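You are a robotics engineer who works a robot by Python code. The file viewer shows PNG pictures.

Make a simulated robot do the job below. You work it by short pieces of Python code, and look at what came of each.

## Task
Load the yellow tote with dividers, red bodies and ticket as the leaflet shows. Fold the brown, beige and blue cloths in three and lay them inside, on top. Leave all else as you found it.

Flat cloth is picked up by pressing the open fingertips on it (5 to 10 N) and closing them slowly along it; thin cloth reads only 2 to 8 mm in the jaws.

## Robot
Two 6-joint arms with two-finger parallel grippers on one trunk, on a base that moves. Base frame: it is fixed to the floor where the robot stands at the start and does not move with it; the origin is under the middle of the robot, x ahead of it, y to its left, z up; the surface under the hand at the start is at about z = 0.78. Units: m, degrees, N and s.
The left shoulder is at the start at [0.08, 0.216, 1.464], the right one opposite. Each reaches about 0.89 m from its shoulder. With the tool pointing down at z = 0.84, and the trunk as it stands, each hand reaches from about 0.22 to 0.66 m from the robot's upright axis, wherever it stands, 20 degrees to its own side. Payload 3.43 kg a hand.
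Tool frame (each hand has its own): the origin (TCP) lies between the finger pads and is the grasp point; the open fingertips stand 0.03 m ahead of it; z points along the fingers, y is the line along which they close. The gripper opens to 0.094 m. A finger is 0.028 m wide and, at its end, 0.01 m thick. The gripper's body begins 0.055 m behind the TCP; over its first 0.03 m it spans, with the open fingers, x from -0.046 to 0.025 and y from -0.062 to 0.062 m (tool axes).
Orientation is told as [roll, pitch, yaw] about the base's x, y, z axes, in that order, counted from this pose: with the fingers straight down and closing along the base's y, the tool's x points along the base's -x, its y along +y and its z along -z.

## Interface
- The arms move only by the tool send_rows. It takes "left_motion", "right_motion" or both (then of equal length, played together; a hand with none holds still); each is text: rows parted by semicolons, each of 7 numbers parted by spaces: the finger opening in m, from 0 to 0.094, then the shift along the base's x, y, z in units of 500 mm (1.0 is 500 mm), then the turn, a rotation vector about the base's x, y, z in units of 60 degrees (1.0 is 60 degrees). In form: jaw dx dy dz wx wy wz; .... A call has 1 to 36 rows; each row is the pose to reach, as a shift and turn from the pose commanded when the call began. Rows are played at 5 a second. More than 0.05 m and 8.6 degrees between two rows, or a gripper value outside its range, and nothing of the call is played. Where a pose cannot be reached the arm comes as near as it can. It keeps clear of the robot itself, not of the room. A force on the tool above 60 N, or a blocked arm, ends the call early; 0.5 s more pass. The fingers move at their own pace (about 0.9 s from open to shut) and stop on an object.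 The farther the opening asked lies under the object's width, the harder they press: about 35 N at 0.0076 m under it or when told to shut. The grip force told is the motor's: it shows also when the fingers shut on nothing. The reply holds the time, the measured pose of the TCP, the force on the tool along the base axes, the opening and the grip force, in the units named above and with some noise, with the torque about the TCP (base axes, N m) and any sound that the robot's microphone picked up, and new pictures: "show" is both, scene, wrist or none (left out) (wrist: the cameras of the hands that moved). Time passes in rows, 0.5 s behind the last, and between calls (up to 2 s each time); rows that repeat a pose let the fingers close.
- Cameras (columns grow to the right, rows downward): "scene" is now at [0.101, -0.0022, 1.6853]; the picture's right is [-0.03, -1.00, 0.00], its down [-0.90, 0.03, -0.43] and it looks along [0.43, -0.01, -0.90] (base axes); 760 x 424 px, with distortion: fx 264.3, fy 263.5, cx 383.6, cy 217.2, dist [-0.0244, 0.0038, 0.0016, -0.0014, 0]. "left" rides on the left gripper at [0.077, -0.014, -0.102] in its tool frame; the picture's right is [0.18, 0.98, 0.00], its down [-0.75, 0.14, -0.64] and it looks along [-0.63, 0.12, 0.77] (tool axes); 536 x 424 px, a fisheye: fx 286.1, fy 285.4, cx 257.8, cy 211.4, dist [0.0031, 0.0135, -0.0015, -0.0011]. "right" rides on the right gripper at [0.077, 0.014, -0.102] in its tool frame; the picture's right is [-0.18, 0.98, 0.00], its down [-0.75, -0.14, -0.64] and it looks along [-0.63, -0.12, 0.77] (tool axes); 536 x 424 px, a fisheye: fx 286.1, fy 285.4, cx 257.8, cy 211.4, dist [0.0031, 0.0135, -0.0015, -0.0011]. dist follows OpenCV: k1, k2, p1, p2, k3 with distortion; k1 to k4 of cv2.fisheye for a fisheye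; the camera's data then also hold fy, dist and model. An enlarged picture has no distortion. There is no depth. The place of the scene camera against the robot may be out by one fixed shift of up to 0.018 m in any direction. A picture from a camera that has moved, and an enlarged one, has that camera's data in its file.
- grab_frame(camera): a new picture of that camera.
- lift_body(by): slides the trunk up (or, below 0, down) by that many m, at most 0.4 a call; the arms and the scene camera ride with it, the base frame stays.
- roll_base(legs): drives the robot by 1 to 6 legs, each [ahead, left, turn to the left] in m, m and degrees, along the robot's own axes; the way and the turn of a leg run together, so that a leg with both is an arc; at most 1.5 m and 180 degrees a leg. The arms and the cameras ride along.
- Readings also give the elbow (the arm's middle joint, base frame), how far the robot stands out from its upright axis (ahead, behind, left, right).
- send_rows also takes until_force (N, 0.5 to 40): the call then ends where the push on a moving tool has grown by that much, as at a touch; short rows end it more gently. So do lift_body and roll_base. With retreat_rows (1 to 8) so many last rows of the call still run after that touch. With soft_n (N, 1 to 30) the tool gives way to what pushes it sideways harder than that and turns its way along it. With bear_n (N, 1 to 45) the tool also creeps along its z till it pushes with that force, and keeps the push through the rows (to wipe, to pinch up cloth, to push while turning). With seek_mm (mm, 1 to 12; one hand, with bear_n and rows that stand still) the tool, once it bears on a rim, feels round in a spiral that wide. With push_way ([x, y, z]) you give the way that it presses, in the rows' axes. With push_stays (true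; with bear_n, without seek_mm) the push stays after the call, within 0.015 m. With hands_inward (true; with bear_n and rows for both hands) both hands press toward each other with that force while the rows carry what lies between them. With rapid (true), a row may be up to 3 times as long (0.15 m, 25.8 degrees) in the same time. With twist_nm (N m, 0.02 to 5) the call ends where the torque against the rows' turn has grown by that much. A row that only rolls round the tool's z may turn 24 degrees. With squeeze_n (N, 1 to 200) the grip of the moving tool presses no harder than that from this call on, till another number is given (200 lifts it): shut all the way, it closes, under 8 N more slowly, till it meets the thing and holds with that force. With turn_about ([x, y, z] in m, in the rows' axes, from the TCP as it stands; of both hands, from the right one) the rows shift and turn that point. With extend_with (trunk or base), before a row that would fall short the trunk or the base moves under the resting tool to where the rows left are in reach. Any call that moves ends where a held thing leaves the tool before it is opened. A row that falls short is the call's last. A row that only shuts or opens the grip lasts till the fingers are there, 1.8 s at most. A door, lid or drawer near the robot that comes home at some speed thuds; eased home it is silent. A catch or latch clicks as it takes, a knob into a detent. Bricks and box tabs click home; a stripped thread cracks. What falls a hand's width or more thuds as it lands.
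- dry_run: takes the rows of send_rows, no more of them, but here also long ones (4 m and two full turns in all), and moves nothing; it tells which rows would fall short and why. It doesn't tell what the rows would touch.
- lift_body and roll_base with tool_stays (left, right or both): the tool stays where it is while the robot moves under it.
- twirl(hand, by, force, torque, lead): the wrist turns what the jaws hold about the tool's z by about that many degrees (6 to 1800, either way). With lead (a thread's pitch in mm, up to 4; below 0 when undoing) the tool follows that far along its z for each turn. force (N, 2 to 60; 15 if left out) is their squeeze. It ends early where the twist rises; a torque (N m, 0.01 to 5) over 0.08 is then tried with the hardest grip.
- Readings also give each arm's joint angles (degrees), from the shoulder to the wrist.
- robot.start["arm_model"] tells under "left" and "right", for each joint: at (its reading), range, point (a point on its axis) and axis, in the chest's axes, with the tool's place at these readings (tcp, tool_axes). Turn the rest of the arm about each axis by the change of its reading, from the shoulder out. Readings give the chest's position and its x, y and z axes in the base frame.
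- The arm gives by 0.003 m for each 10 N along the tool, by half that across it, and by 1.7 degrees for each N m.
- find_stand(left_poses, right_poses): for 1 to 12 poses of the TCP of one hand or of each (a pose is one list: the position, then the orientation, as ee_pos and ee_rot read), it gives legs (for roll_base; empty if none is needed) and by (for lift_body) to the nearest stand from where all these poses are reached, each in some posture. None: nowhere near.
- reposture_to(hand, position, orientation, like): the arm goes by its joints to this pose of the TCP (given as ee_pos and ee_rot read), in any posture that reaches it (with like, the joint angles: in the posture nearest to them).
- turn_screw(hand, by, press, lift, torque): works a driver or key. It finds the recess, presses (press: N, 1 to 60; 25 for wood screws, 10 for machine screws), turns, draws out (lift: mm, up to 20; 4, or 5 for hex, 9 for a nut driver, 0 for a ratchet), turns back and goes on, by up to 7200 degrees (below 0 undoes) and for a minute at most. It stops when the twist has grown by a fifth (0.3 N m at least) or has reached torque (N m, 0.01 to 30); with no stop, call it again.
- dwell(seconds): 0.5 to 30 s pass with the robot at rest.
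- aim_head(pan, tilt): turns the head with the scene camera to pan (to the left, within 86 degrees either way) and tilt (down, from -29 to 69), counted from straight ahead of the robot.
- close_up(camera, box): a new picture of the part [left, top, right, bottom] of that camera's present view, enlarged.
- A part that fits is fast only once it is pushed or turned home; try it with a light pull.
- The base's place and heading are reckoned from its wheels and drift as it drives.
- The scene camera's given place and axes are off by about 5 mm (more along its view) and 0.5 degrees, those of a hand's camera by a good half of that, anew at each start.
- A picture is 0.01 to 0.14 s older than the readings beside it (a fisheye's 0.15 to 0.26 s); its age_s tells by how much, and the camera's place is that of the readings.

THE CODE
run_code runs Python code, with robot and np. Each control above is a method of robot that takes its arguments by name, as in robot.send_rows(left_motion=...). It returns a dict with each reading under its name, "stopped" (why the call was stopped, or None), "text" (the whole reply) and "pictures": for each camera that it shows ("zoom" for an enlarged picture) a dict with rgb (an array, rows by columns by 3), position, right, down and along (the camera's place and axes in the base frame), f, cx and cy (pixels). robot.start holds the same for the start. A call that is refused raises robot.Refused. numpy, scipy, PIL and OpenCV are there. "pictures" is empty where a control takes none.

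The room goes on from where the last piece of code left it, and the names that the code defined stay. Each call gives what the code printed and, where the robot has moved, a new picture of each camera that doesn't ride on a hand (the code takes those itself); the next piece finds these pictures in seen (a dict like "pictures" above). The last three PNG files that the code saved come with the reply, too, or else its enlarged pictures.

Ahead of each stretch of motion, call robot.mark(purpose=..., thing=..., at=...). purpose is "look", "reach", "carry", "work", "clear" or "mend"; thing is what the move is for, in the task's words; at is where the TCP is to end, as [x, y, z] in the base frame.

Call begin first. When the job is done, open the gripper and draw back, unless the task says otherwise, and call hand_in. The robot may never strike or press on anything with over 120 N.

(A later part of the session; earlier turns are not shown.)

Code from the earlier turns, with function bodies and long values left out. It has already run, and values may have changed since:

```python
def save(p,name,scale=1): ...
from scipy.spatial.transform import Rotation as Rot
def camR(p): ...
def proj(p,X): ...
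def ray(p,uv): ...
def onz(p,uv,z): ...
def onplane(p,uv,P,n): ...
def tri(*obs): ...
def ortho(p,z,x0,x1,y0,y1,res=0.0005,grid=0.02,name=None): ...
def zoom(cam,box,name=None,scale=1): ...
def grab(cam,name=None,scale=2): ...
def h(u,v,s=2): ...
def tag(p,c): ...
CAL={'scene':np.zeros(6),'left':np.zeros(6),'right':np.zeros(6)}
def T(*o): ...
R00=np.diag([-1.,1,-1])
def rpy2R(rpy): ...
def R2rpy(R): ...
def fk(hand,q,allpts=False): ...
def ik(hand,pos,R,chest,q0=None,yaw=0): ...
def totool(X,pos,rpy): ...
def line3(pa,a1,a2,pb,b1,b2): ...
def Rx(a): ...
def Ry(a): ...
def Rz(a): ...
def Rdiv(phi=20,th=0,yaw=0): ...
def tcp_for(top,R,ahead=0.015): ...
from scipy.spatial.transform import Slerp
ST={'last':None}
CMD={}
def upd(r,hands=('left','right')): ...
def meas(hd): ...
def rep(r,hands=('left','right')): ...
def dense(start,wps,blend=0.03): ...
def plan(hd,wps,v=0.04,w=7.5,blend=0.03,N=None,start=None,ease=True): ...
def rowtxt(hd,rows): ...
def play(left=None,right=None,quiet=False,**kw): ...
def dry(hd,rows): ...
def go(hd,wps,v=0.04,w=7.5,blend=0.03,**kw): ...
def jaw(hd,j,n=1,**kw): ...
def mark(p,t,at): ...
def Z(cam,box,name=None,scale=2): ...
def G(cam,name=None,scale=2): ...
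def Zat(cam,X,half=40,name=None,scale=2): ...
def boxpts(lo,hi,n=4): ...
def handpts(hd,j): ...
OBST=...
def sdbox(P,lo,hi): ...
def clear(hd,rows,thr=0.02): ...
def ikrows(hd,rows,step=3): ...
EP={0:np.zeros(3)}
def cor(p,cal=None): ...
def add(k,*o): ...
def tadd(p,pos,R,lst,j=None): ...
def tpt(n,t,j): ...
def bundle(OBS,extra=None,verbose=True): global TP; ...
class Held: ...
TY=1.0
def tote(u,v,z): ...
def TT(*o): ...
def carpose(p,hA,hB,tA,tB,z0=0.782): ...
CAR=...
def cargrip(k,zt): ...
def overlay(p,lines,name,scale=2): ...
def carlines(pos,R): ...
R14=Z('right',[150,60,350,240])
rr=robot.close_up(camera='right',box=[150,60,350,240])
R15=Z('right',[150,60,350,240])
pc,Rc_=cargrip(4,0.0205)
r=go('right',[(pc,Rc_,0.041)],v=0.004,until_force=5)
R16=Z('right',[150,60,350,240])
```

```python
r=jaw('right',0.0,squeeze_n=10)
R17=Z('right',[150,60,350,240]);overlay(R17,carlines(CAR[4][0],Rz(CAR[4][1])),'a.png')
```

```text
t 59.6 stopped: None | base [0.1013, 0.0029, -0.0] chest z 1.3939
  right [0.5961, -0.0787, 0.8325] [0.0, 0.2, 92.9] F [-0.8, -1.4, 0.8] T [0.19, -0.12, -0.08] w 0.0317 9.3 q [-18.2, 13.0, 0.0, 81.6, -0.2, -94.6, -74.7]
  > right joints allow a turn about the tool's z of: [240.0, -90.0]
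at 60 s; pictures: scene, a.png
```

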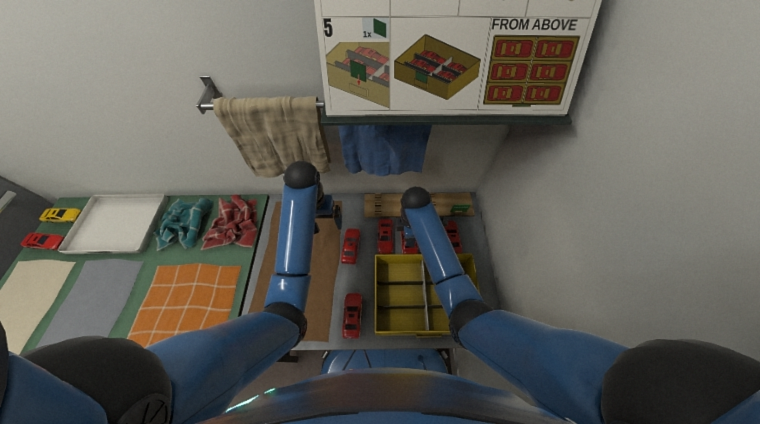

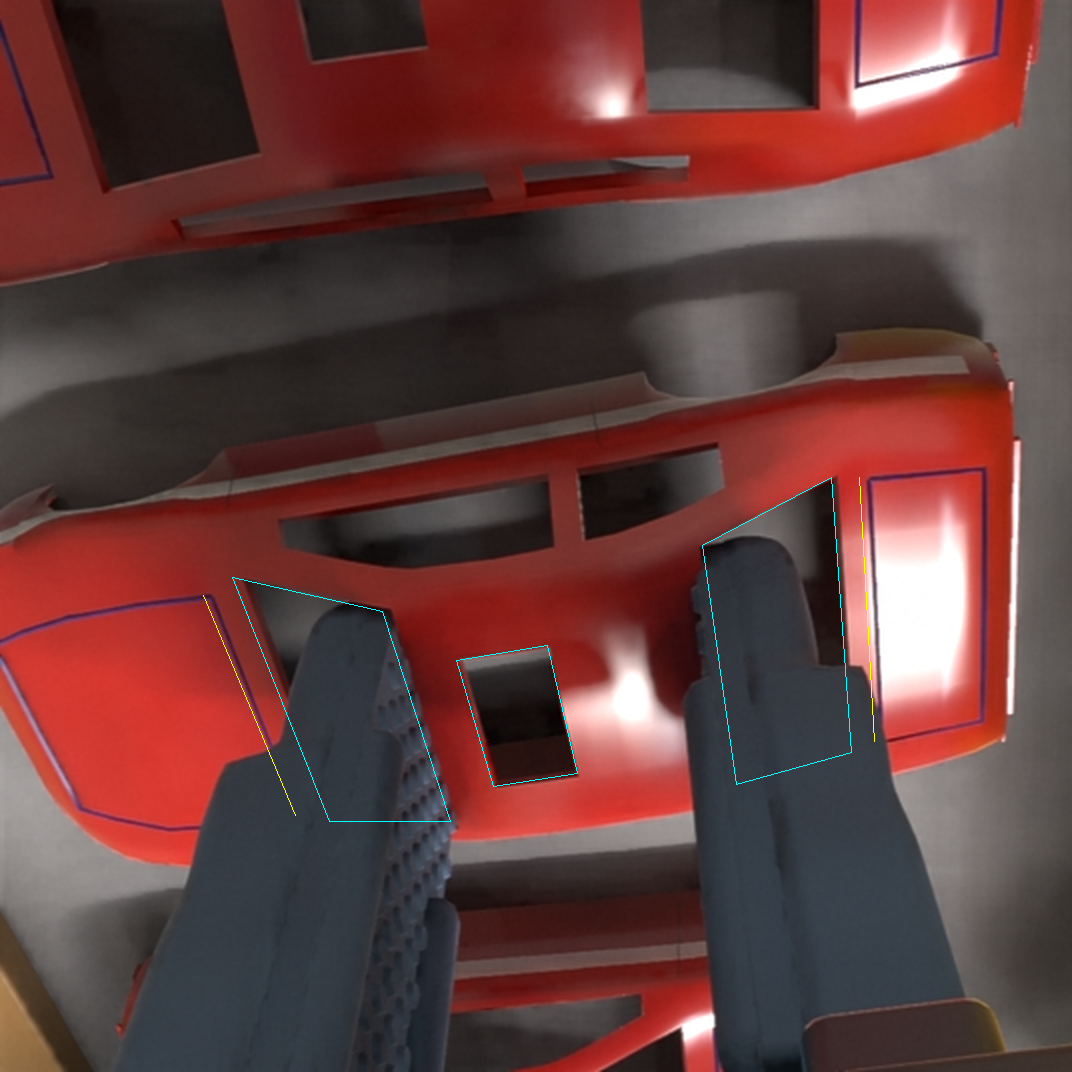

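```python
def carry_rows(hd,Hc,u,v,heading0):
    p0,R0_,j=CMD[hd];pos,_=Hc.now()
    ph,Rh=Hc.tcp(tote(u,v+0.011,0.868),TY-90)
    up=np.r_[p0[:2],ph[2]+0.001]
    rows=plan(hd,[(p0+[0,0,0.03],),(up,Slerp([0,1],Rot.from_matrix([R0_,Rh]))(0.12).as_matrix()),(ph,Rh)],v=[0.02,0.03,0.04],blend=0.015)
    return rows
def carclear(rows,Hc):
    pts=boxpts([-0.052,-0.0255,0],[0.074,0.0255,0.02],6);best={}
    for i,(p,R,j) in enumerate(rows):
        W=(pts@Hc.R.T+Hc.p)@R.T+p
        for on,(lo,hi) in OBST.items():
            d=sdbox(W,lo,hi).min()
            if d<0.012 and d<best.get(on,(9,))[0]: best[on]=(round(float(d),4),i)
    return best
Hc=Held('right',np.r_[meas('right')[0][:2]-[0.0008,0],0.782],CAR[4][1])
rows=carry_rows('right',Hc,0.0717,-0.0725,CAR[4][1])
print(len(rows),clear('right',rows),carclear(rows,Hc),ikrows('right',rows))
mark('carry','red bodies',Hc.tcp(tote(0.0717,-0.0615,0.786),TY-90)[0])
r=play(right=rows)
R18=Z('right',[110,20,390,280]);overlay(R18,carlines(*Hc.now()),'a.png');S18=Z('scene',[365,240,495,344],'b.png')
```

```text
16 {} {'tF': (0.008, 14), 'tR': (0.0103, 15)} ([np.float64(0.0), np.float64(0.0), np.float64(0.0), np.float64(0.0), np.float64(0.0), np.float64(0.0), np.float64(0.0)], array([  -7.,   -6.,    0.,  120.,    0., -114.,    6.]))
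t 63.3 stopped: None | base [0.1014, 0.0029, -0.0] chest z 1.3939
  right [0.4831, -0.1794, 0.9188] [0.1, 0.5, 0.5] F [0.5, -0.9, -3.6] T [0.2, 0.02, 0.01] w 0.0317 9.4 q [-6.6, -5.8, 0.0, 119.6, 0.1, -114.3, 6.2]
  > right joints allow a turn about the tool's z of: [160.0, -170.0]
at 63 s; pictures: scene, a.png, b.png
```

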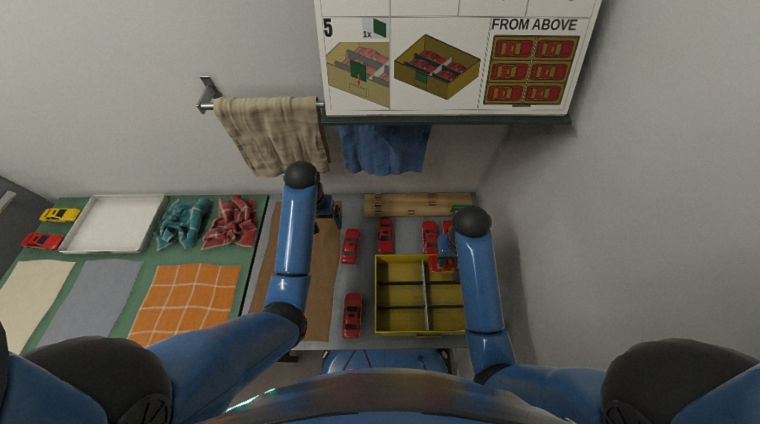

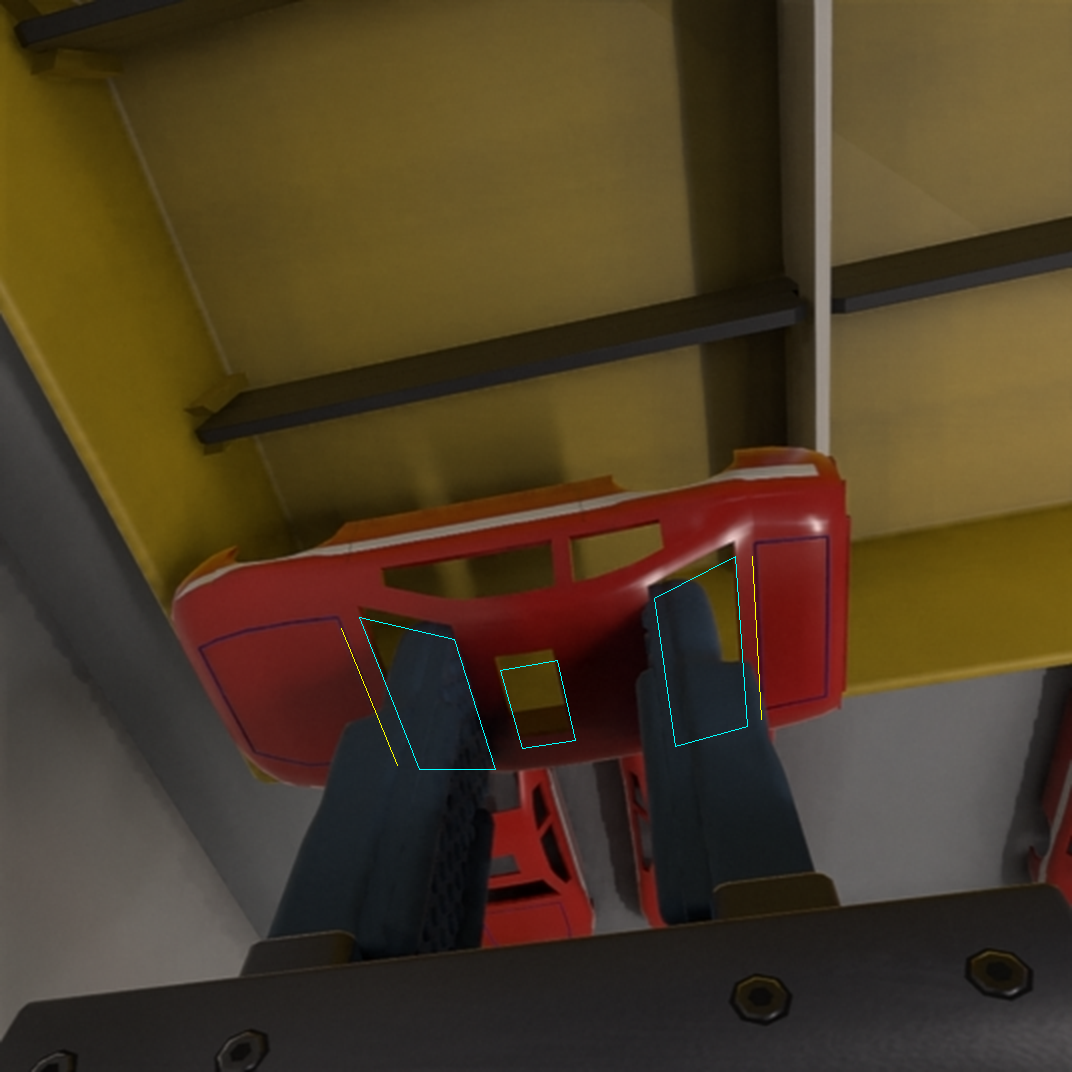

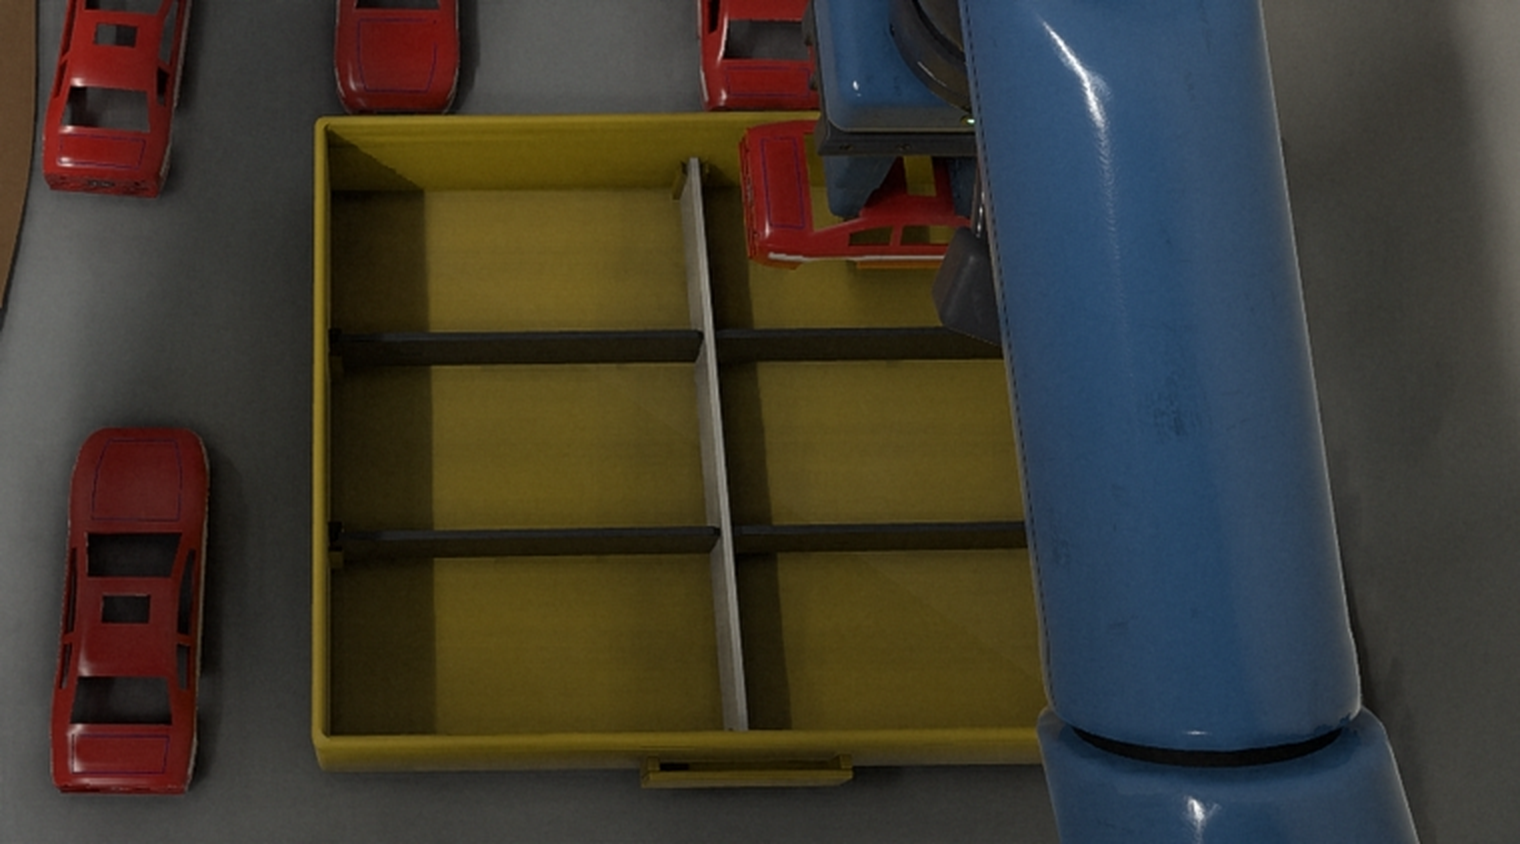

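```python
def setdown(hd,Hc,u,v):
    p1,R1_=Hc.tcp(tote(u,v+0.011,0.7935),TY-90);p2,_=Hc.tcp(tote(u,v+0.011,0.7855),TY-90)
    r=go(hd,[(p1,R1_)],v=0.02,quiet=True)
    assert not r['stopped']
    r=go(hd,[(p2,)],v=0.004,until_force=5);print('bottom',Hc.now()[0])
    return r
r=setdown('right',Hc,0.0717,-0.0725)
mark('clear','red bodies',CMD['right'][0]+[0,0,0.07])
r=jaw('right',0.039)
R19=Z('right',[110,20,390,280],'a.png')
def next_rows(hd,k,ztip=0.04):
    p0,R0_,j=CMD[hd];pc,Rc_=cargrip(k,ztip);S=Slerp([0,1],Rot.from_matrix([R0_,Rc_]))
    return plan(hd,[(p0+[0,0,0.018],),(np.r_[p0[:2]+0.1*(pc-p0)[:2],0.908],S(0.15).as_matrix(),0.041),(np.r_[pc[:2]+0.12*(p0-pc)[:2],0.908],S(0.88).as_matrix()),(pc+[0,0,0.012],Rc_),(pc,)],v=[0.015,0.035,0.045,0.035,0.02],blend=0.015)
rows=next_rows('right',5);print(len(rows),clear('right',rows),ikrows('right',rows))
```

```text
t 65.9 stopped: None | base [0.1014, 0.0029, -0.0] chest z 1.394
  right [0.4831, -0.1798, 0.8366] [0.0, 0.5, 0.6] F [-2.5, -1.3, 2.9] T [0.14, -0.33, 0.02] w 0.0317 9.2 q [-6.6, -8.0, 0.0, 106.7, 0.1, -99.3, 6.0]
  > right joints allow a turn about the tool's z of: [160.0, -170.0]
bottom [ 0.4829 -0.179   0.7861]
t 66.7 stopped: None | base [0.1014, 0.0029, -0.0] chest z 1.3939
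  right [0.483, -0.1798, 0.8357] [0.0, 0.5, 0.6] F [-1.2, -0.9, 0.4] T [0.08, -0.27, 0.07] w 0.0387 0.0 q [-6.6, -8.0, 0.0, 106.6, 0.1, -99.1, 6.0]
  > right joints allow a turn about the tool's z of: [160.0, -170.0]
15 {('fing', 'tF'): (0.0052, 2)} ([np.float64(0.0), np.float64(0.0), np.float64(0.0), np.float64(0.0), np.float64(0.0), np.float64(0.0)], array([ -9.,  10.,   0.,  89.,   0., -99., -80.]))
at 67 s; pictures: scene, a.png
```

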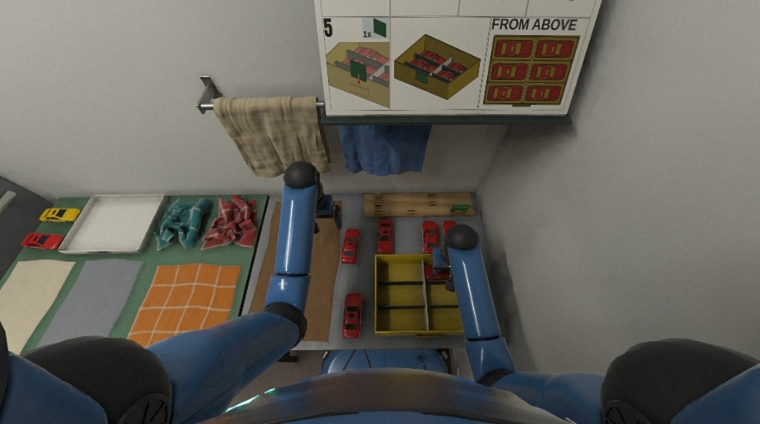

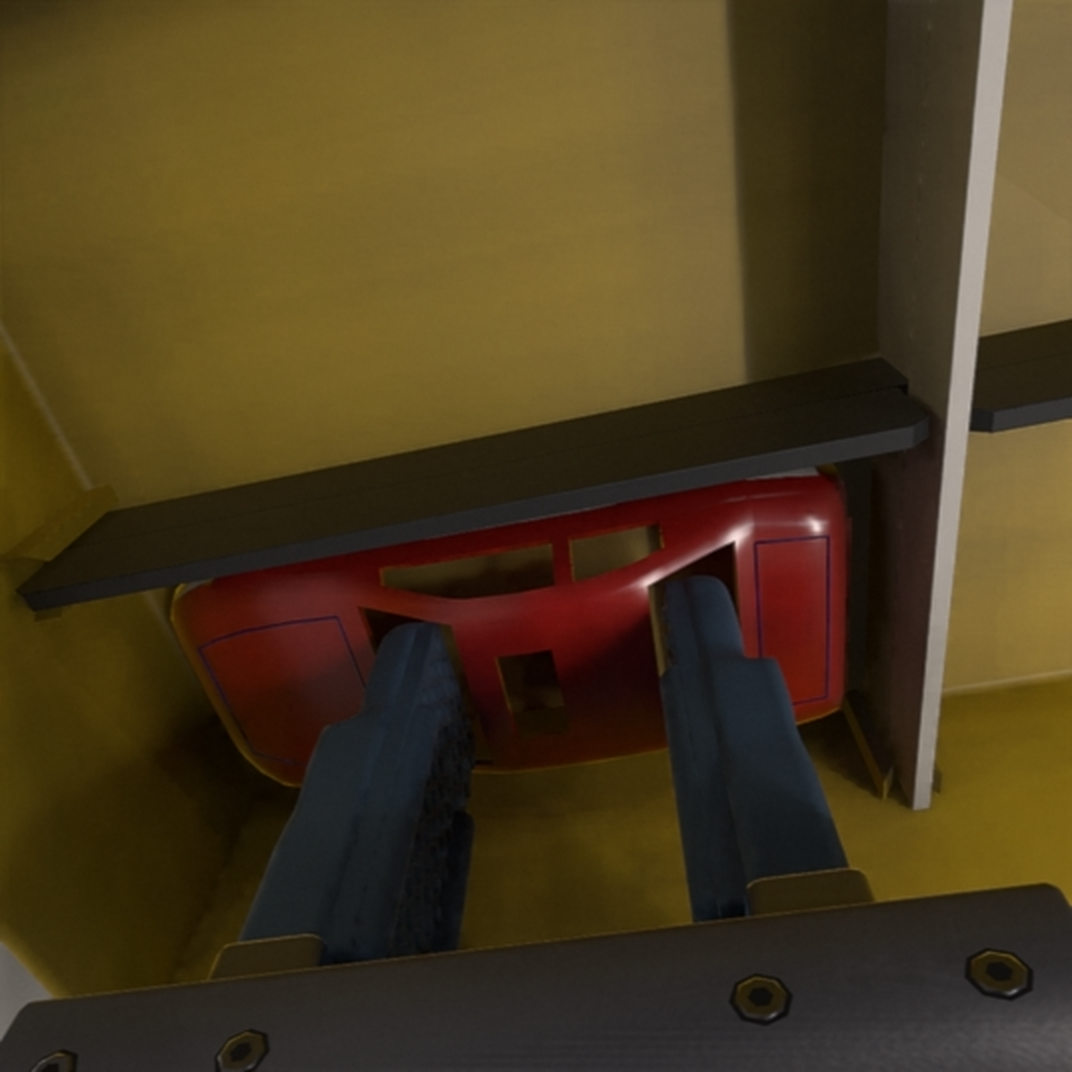

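```python
def next_rows(hd,k,ztip=0.036,zt=0.908):
    p0,R0_,j=CMD[hd];pc,Rc_=cargrip(k,ztip);S=Slerp([0,1],Rot.from_matrix([R0_,Rc_]))
    return plan(hd,[(p0+[0,0,0.022],),(np.r_[p0[:2],zt],S(0.08).as_matrix(),0.041),(np.r_[pc[:2]+0.1*(p0-pc)[:2],zt],S(0.9).as_matrix()),(pc+[0,0,0.012],Rc_),(pc,)],v=[0.015,0.035,0.045,0.035,0.015],blend=0.015)
def pick(hd,k,rows):
    mark('reach','red bodies',cargrip(k,0.0205)[0])
    r=play(**{hd:rows},quiet=True);assert not r['stopped'],r['text']
    pc,Rc_=cargrip(k,0.0205)
    r=go(hd,[(pc,Rc_,0.041)],v=0.004,until_force=5,quiet=True)
    if r['stopped']: rep(r,(hd,));return None
    r=jaw(hd,0.0,squeeze_n=10)
    return Held(hd,np.r_[(meas(hd)[0]-0.0005*Rz(CAR[k][1])[:,0])[:2],0.782],CAR[k][1])
rows=next_rows('right',5);print(len(rows),clear('right',rows))
Hc=pick('right',5,rows)
R20=Z('right',[150,60,350,240]);overlay(R20,carlines(CAR[5][0],Rz(CAR[5][1])),'a.png');S20=Z('scene',[365,240,495,344],'b.png')
```

```text
16 {('fing', 'tF'): (0.0144, 2)}
t 74.9 stopped: None | base [0.1014, 0.0029, -0.0] chest z 1.3939
  right [0.5972, -0.1521, 0.8328] [0.2, 0.0, 88.4] F [-0.9, -1.3, -1.0] T [0.1, -0.19, -0.06] w 0.0 0.1 q [-8.6, 10.4, 0.0, 85.1, 0.0, -95.7, -79.8]
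  > right joints allow a turn about the tool's z of: [250.0, -90.0]
at 75 s; pictures: scene, a.png, b.png
```

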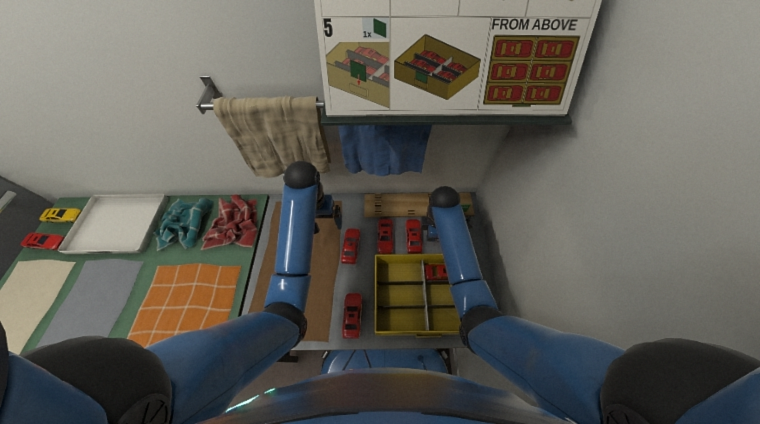

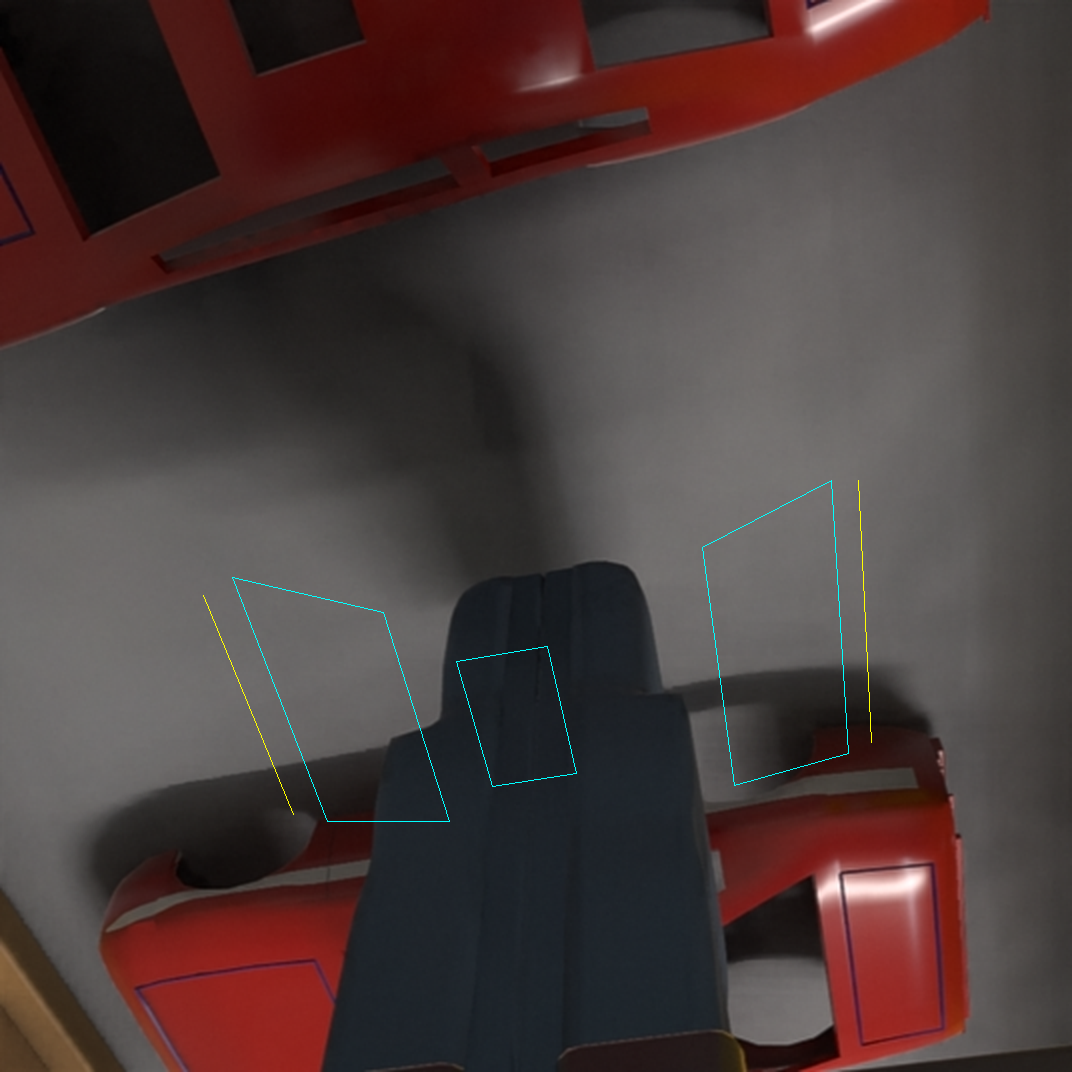

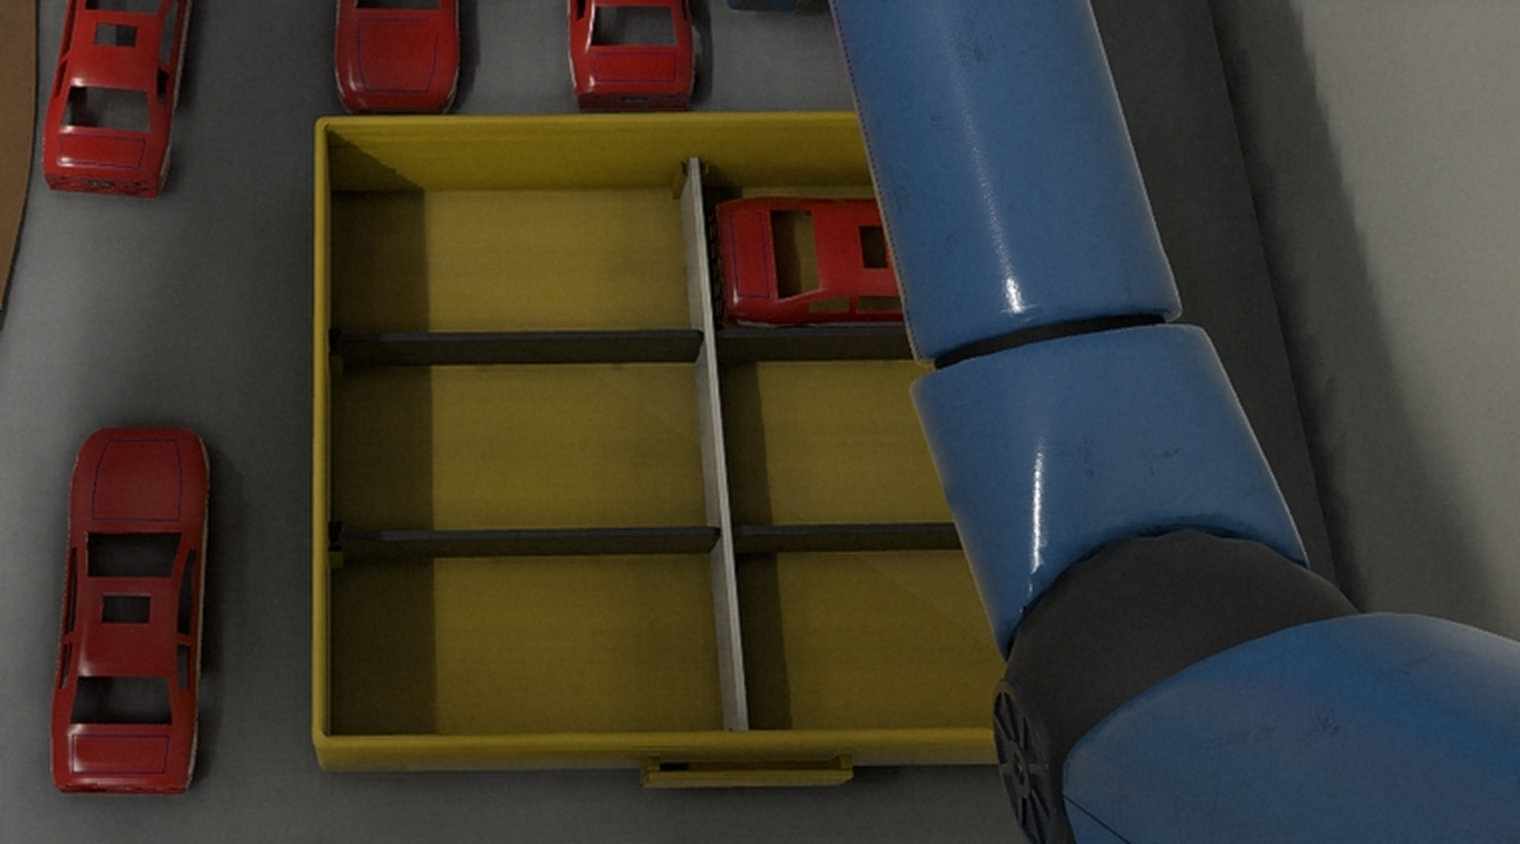

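```python
S21=Z('scene',[360,205,460,262],'a.png');R21=G('right','b.png')
```

```text
at 75 s; pictures: a.png, b.png
```

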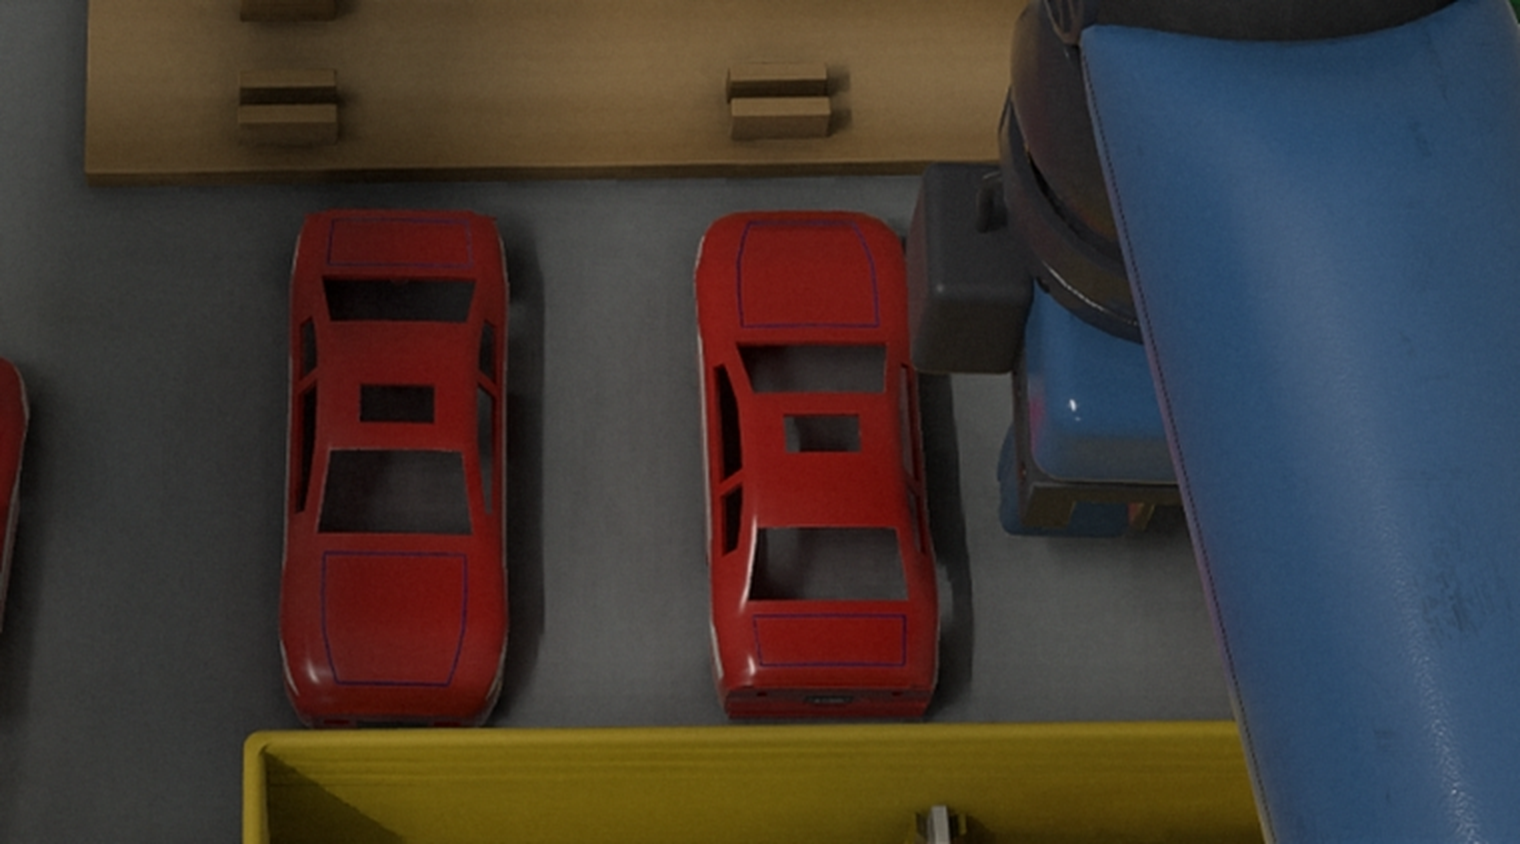

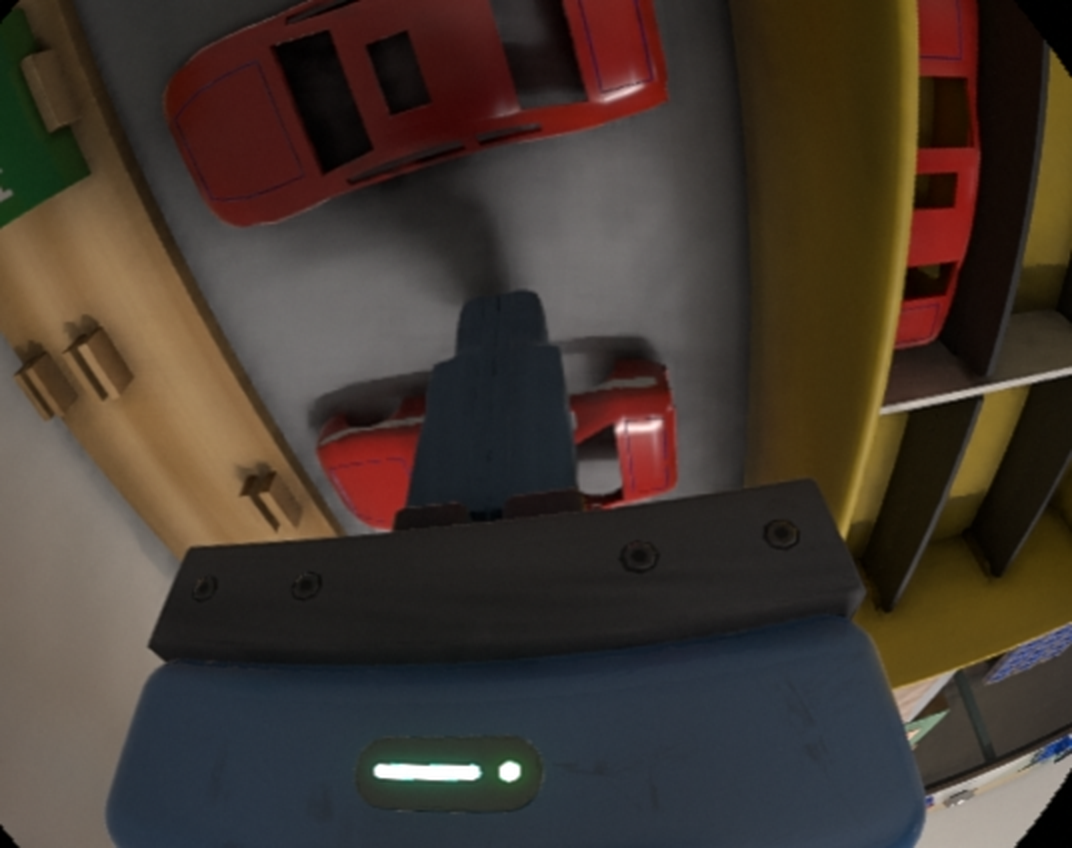

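```python
CAR[5]=carpose(S21,(743,326),(879,325),(755,616),(905,615));print(CAR[5],carpose(S21,(324,552),(466,554),(329,264),(473,266)))
p0,R0_,_=CMD['right'];pc,Rc_=cargrip(5,0.037)
mark('mend','red bodies',cargrip(5,0.0205)[0])
rows=plan('right',[(p0+[0,0.002,0.026],None,0.025),(pc+[0,-0.004,0.01],Rc_,0.041),(pc,)],v=0.015,blend=0.012)
r=play(right=rows)
r=robot.dwell(seconds=0.5);ST['last']=r
R22=Z('right',[150,60,350,240]);overlay(R22,carlines(CAR[5][0],Rz(CAR[5][1])),'a.png')
```

```text
(array([ 0.6027, -0.0971,  0.782 ]), np.float64(0.22865152688635423), np.float64(0.07441130336118117)) (array([ 0.6225, -0.0001,  0.782 ]), np.float64(179.01245237728784), np.float64(0.07347989438955956))
t 76.9 stopped: None | base [0.1013, 0.0029, -0.0] chest z 1.3939
  right [0.6033, -0.097, 0.8488] [0.1, 0.3, 90.0] F [-0.2, -1.9, -2.0] T [0.27, -0.06, -0.07] w 0.0416 0.1 q [-15.7, 13.3, 0.0, 84.1, -0.2, -97.5, -74.3]
  > right joints allow a turn about the tool's z of: [240.0, -90.0]
at 77 s; pictures: scene, a.png
```

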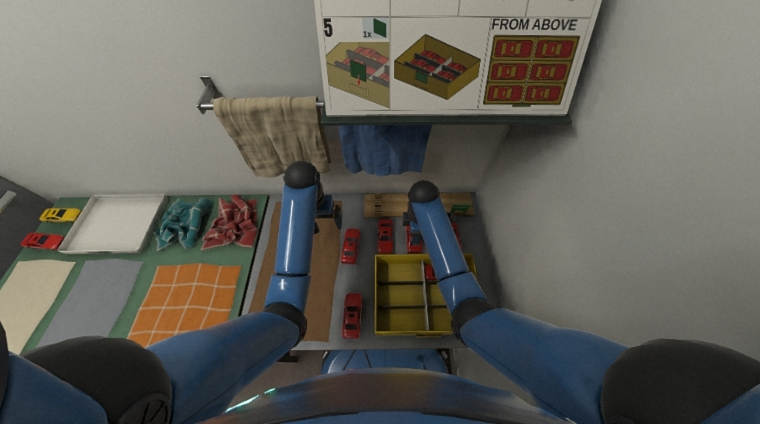

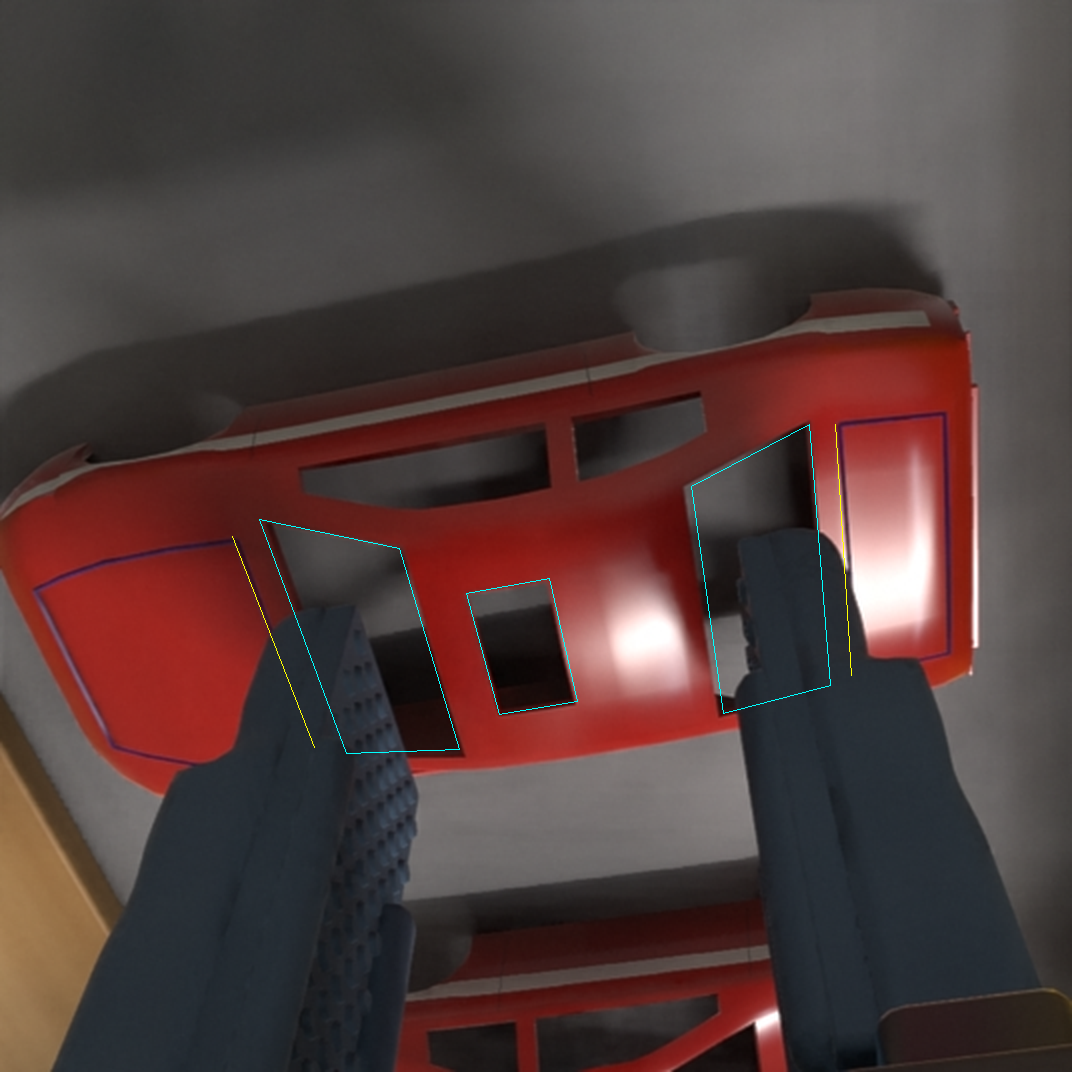

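```python
p,R=meas('right');c=cor(R22)
for n,uv in dict(near=(357,606),far=(417,800),far2=(412,880),step=(352,737),farstep=(402,905)).items(): print(n,R.T@(onplane(c,h(*uv),p-R[:,1]*0.0215,R[:,1])-p))
pc,Rc_=cargrip(5,0.019)
r=go('right',[(pc,Rc_,0.041)],v=0.004,until_force=5)
R23=Z('right',[150,60,350,240]);overlay(R23,carlines(CAR[5][0],Rz(CAR[5][1])),'a.png')
```

```text
near [ 0.0119 -0.0215  0.0307]
far [-0.015  -0.0215  0.029 ]
far2 [-0.0173 -0.0215  0.0161]
step [ 0.0059 -0.0215  0.0131]
farstep [-0.0154 -0.0215  0.0095]
t 79.1 stopped: None | base [0.1014, 0.0029, -0.0] chest z 1.3939
  right [0.6034, -0.097, 0.8311] [0.1, 0.3, 90.0] F [-1.0, -1.2, -1.3] T [0.13, -0.14, -0.1] w 0.0416 0.1 q [-15.7, 13.4, 0.0, 80.8, -0.2, -94.3, -74.3]
  > right joints allow a turn about the tool's z of: [240.0, -90.0]
at 79 s; pictures: scene, a.png
```

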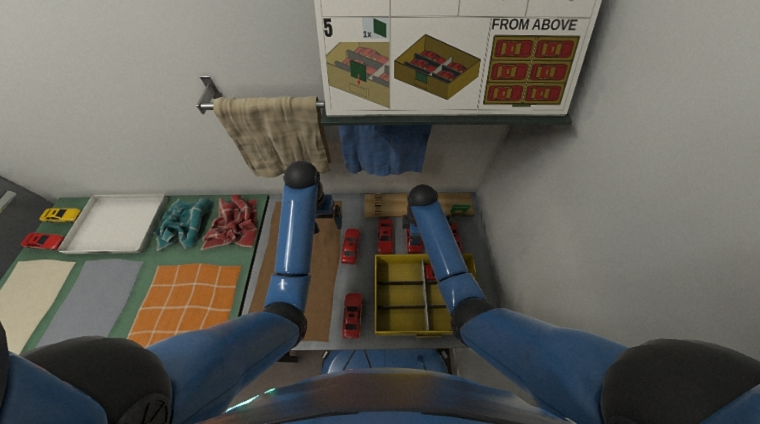

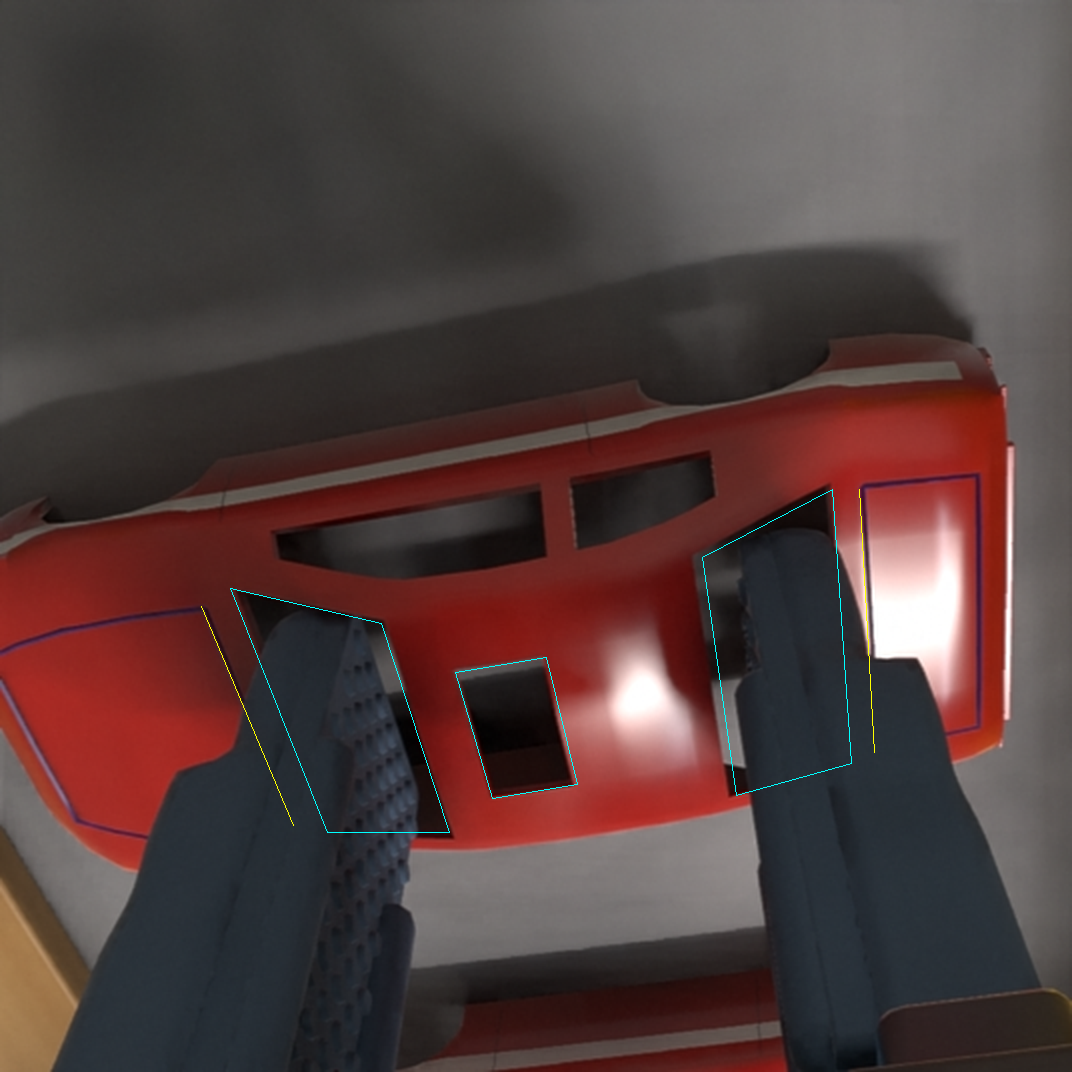

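```python
r=play(right=[[CMD['right'][0],CMD['right'][1],j] for j in (0.037,0.033,0.029,0.029)],squeeze_n=10)
R24=Z('right',[150,60,350,240]);overlay(R24,carlines(CAR[5][0],Rz(CAR[5][1])),'a.png')
```

```text
t 80.5 stopped: None | base [0.1014, 0.0029, -0.0] chest z 1.394
  right [0.6034, -0.097, 0.8312] [0.1, 0.3, 90.0] F [-0.6, -1.4, -0.2] T [0.14, -0.01, -0.07] w 0.0317 7.7 q [-15.7, 13.4, 0.0, 80.8, -0.2, -94.4, -74.3]
  > right joints allow a turn about the tool's z of: [240.0, -90.0]
at 81 s; pictures: scene, a.png
```

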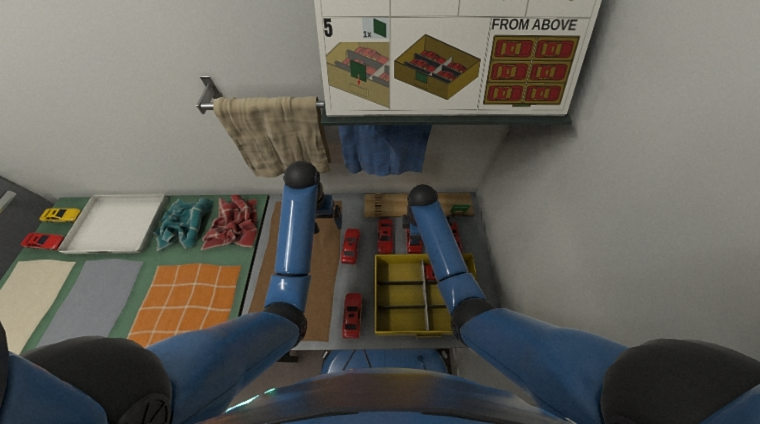

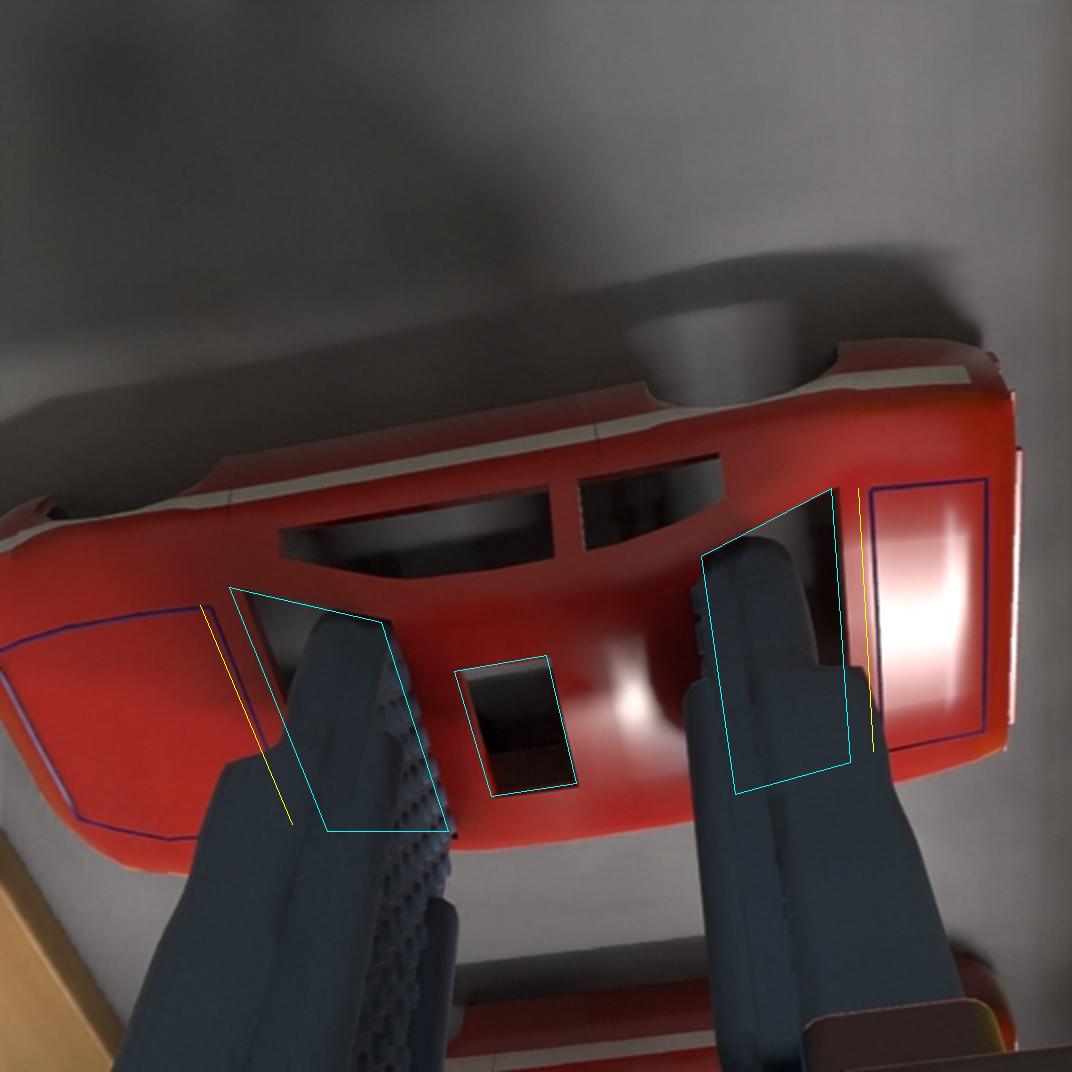

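```python
def cargrip(k,zt):
    pos,yaw,_=CAR[k];u=Rz(yaw)[:,0];return pos+u*0.0016+[0,0,zt+0.03],Rz(yaw+90 if abs(yaw)<90 else yaw+90-360)@R00
def heldcar(hd,k): return Held(hd,np.r_[(meas(hd)[0]-0.0016*Rz(CAR[k][1])[:,0])[:2],0.782],CAR[k][1])
def place(hd,Hc,u,v,check=True):
    rows=carry_rows(hd,Hc,u,v,0)
    p1,R1_=Hc.tcp(tote(u,v+0.011,0.7935),TY-90)
    print(len(rows),clear(hd,rows),carclear(rows,Hc),dry(hd,rows))
    return rows
Hc=heldcar('right',5)
rows=place('right',Hc,-0.0717,-0.0725)
mark('carry','red bodies',Hc.tcp(tote(-0.0717,-0.0615,0.786),TY-90)[0])
if 'every row' in dry('right',rows):
    r=play(right=rows)
    R25=Z('right',[110,20,390,280]);overlay(R25,carlines(*Hc.now()),'a.png')
```

```text
16 {} {'tF': (0.0085, 9), 'tR': (0.0089, 15), 'tN': (0.0112, 15)} every row is in reach
t 84.1 stopped: None | base [0.1013, 0.0029, -0.0] chest z 1.3939
  right [0.3399, -0.1834, 0.9172] [0.3, 0.4, 0.7] F [1.7, -0.9, -1.4] T [-0.02, 0.09, -0.14] w 0.0317 7.6 q [-10.8, -30.3, 0.0, 137.7, 0.4, -107.8, 10.3]
  > right joints allow a turn about the tool's z of: [160.0, -180.0]
at 84 s; pictures: scene, a.png
```

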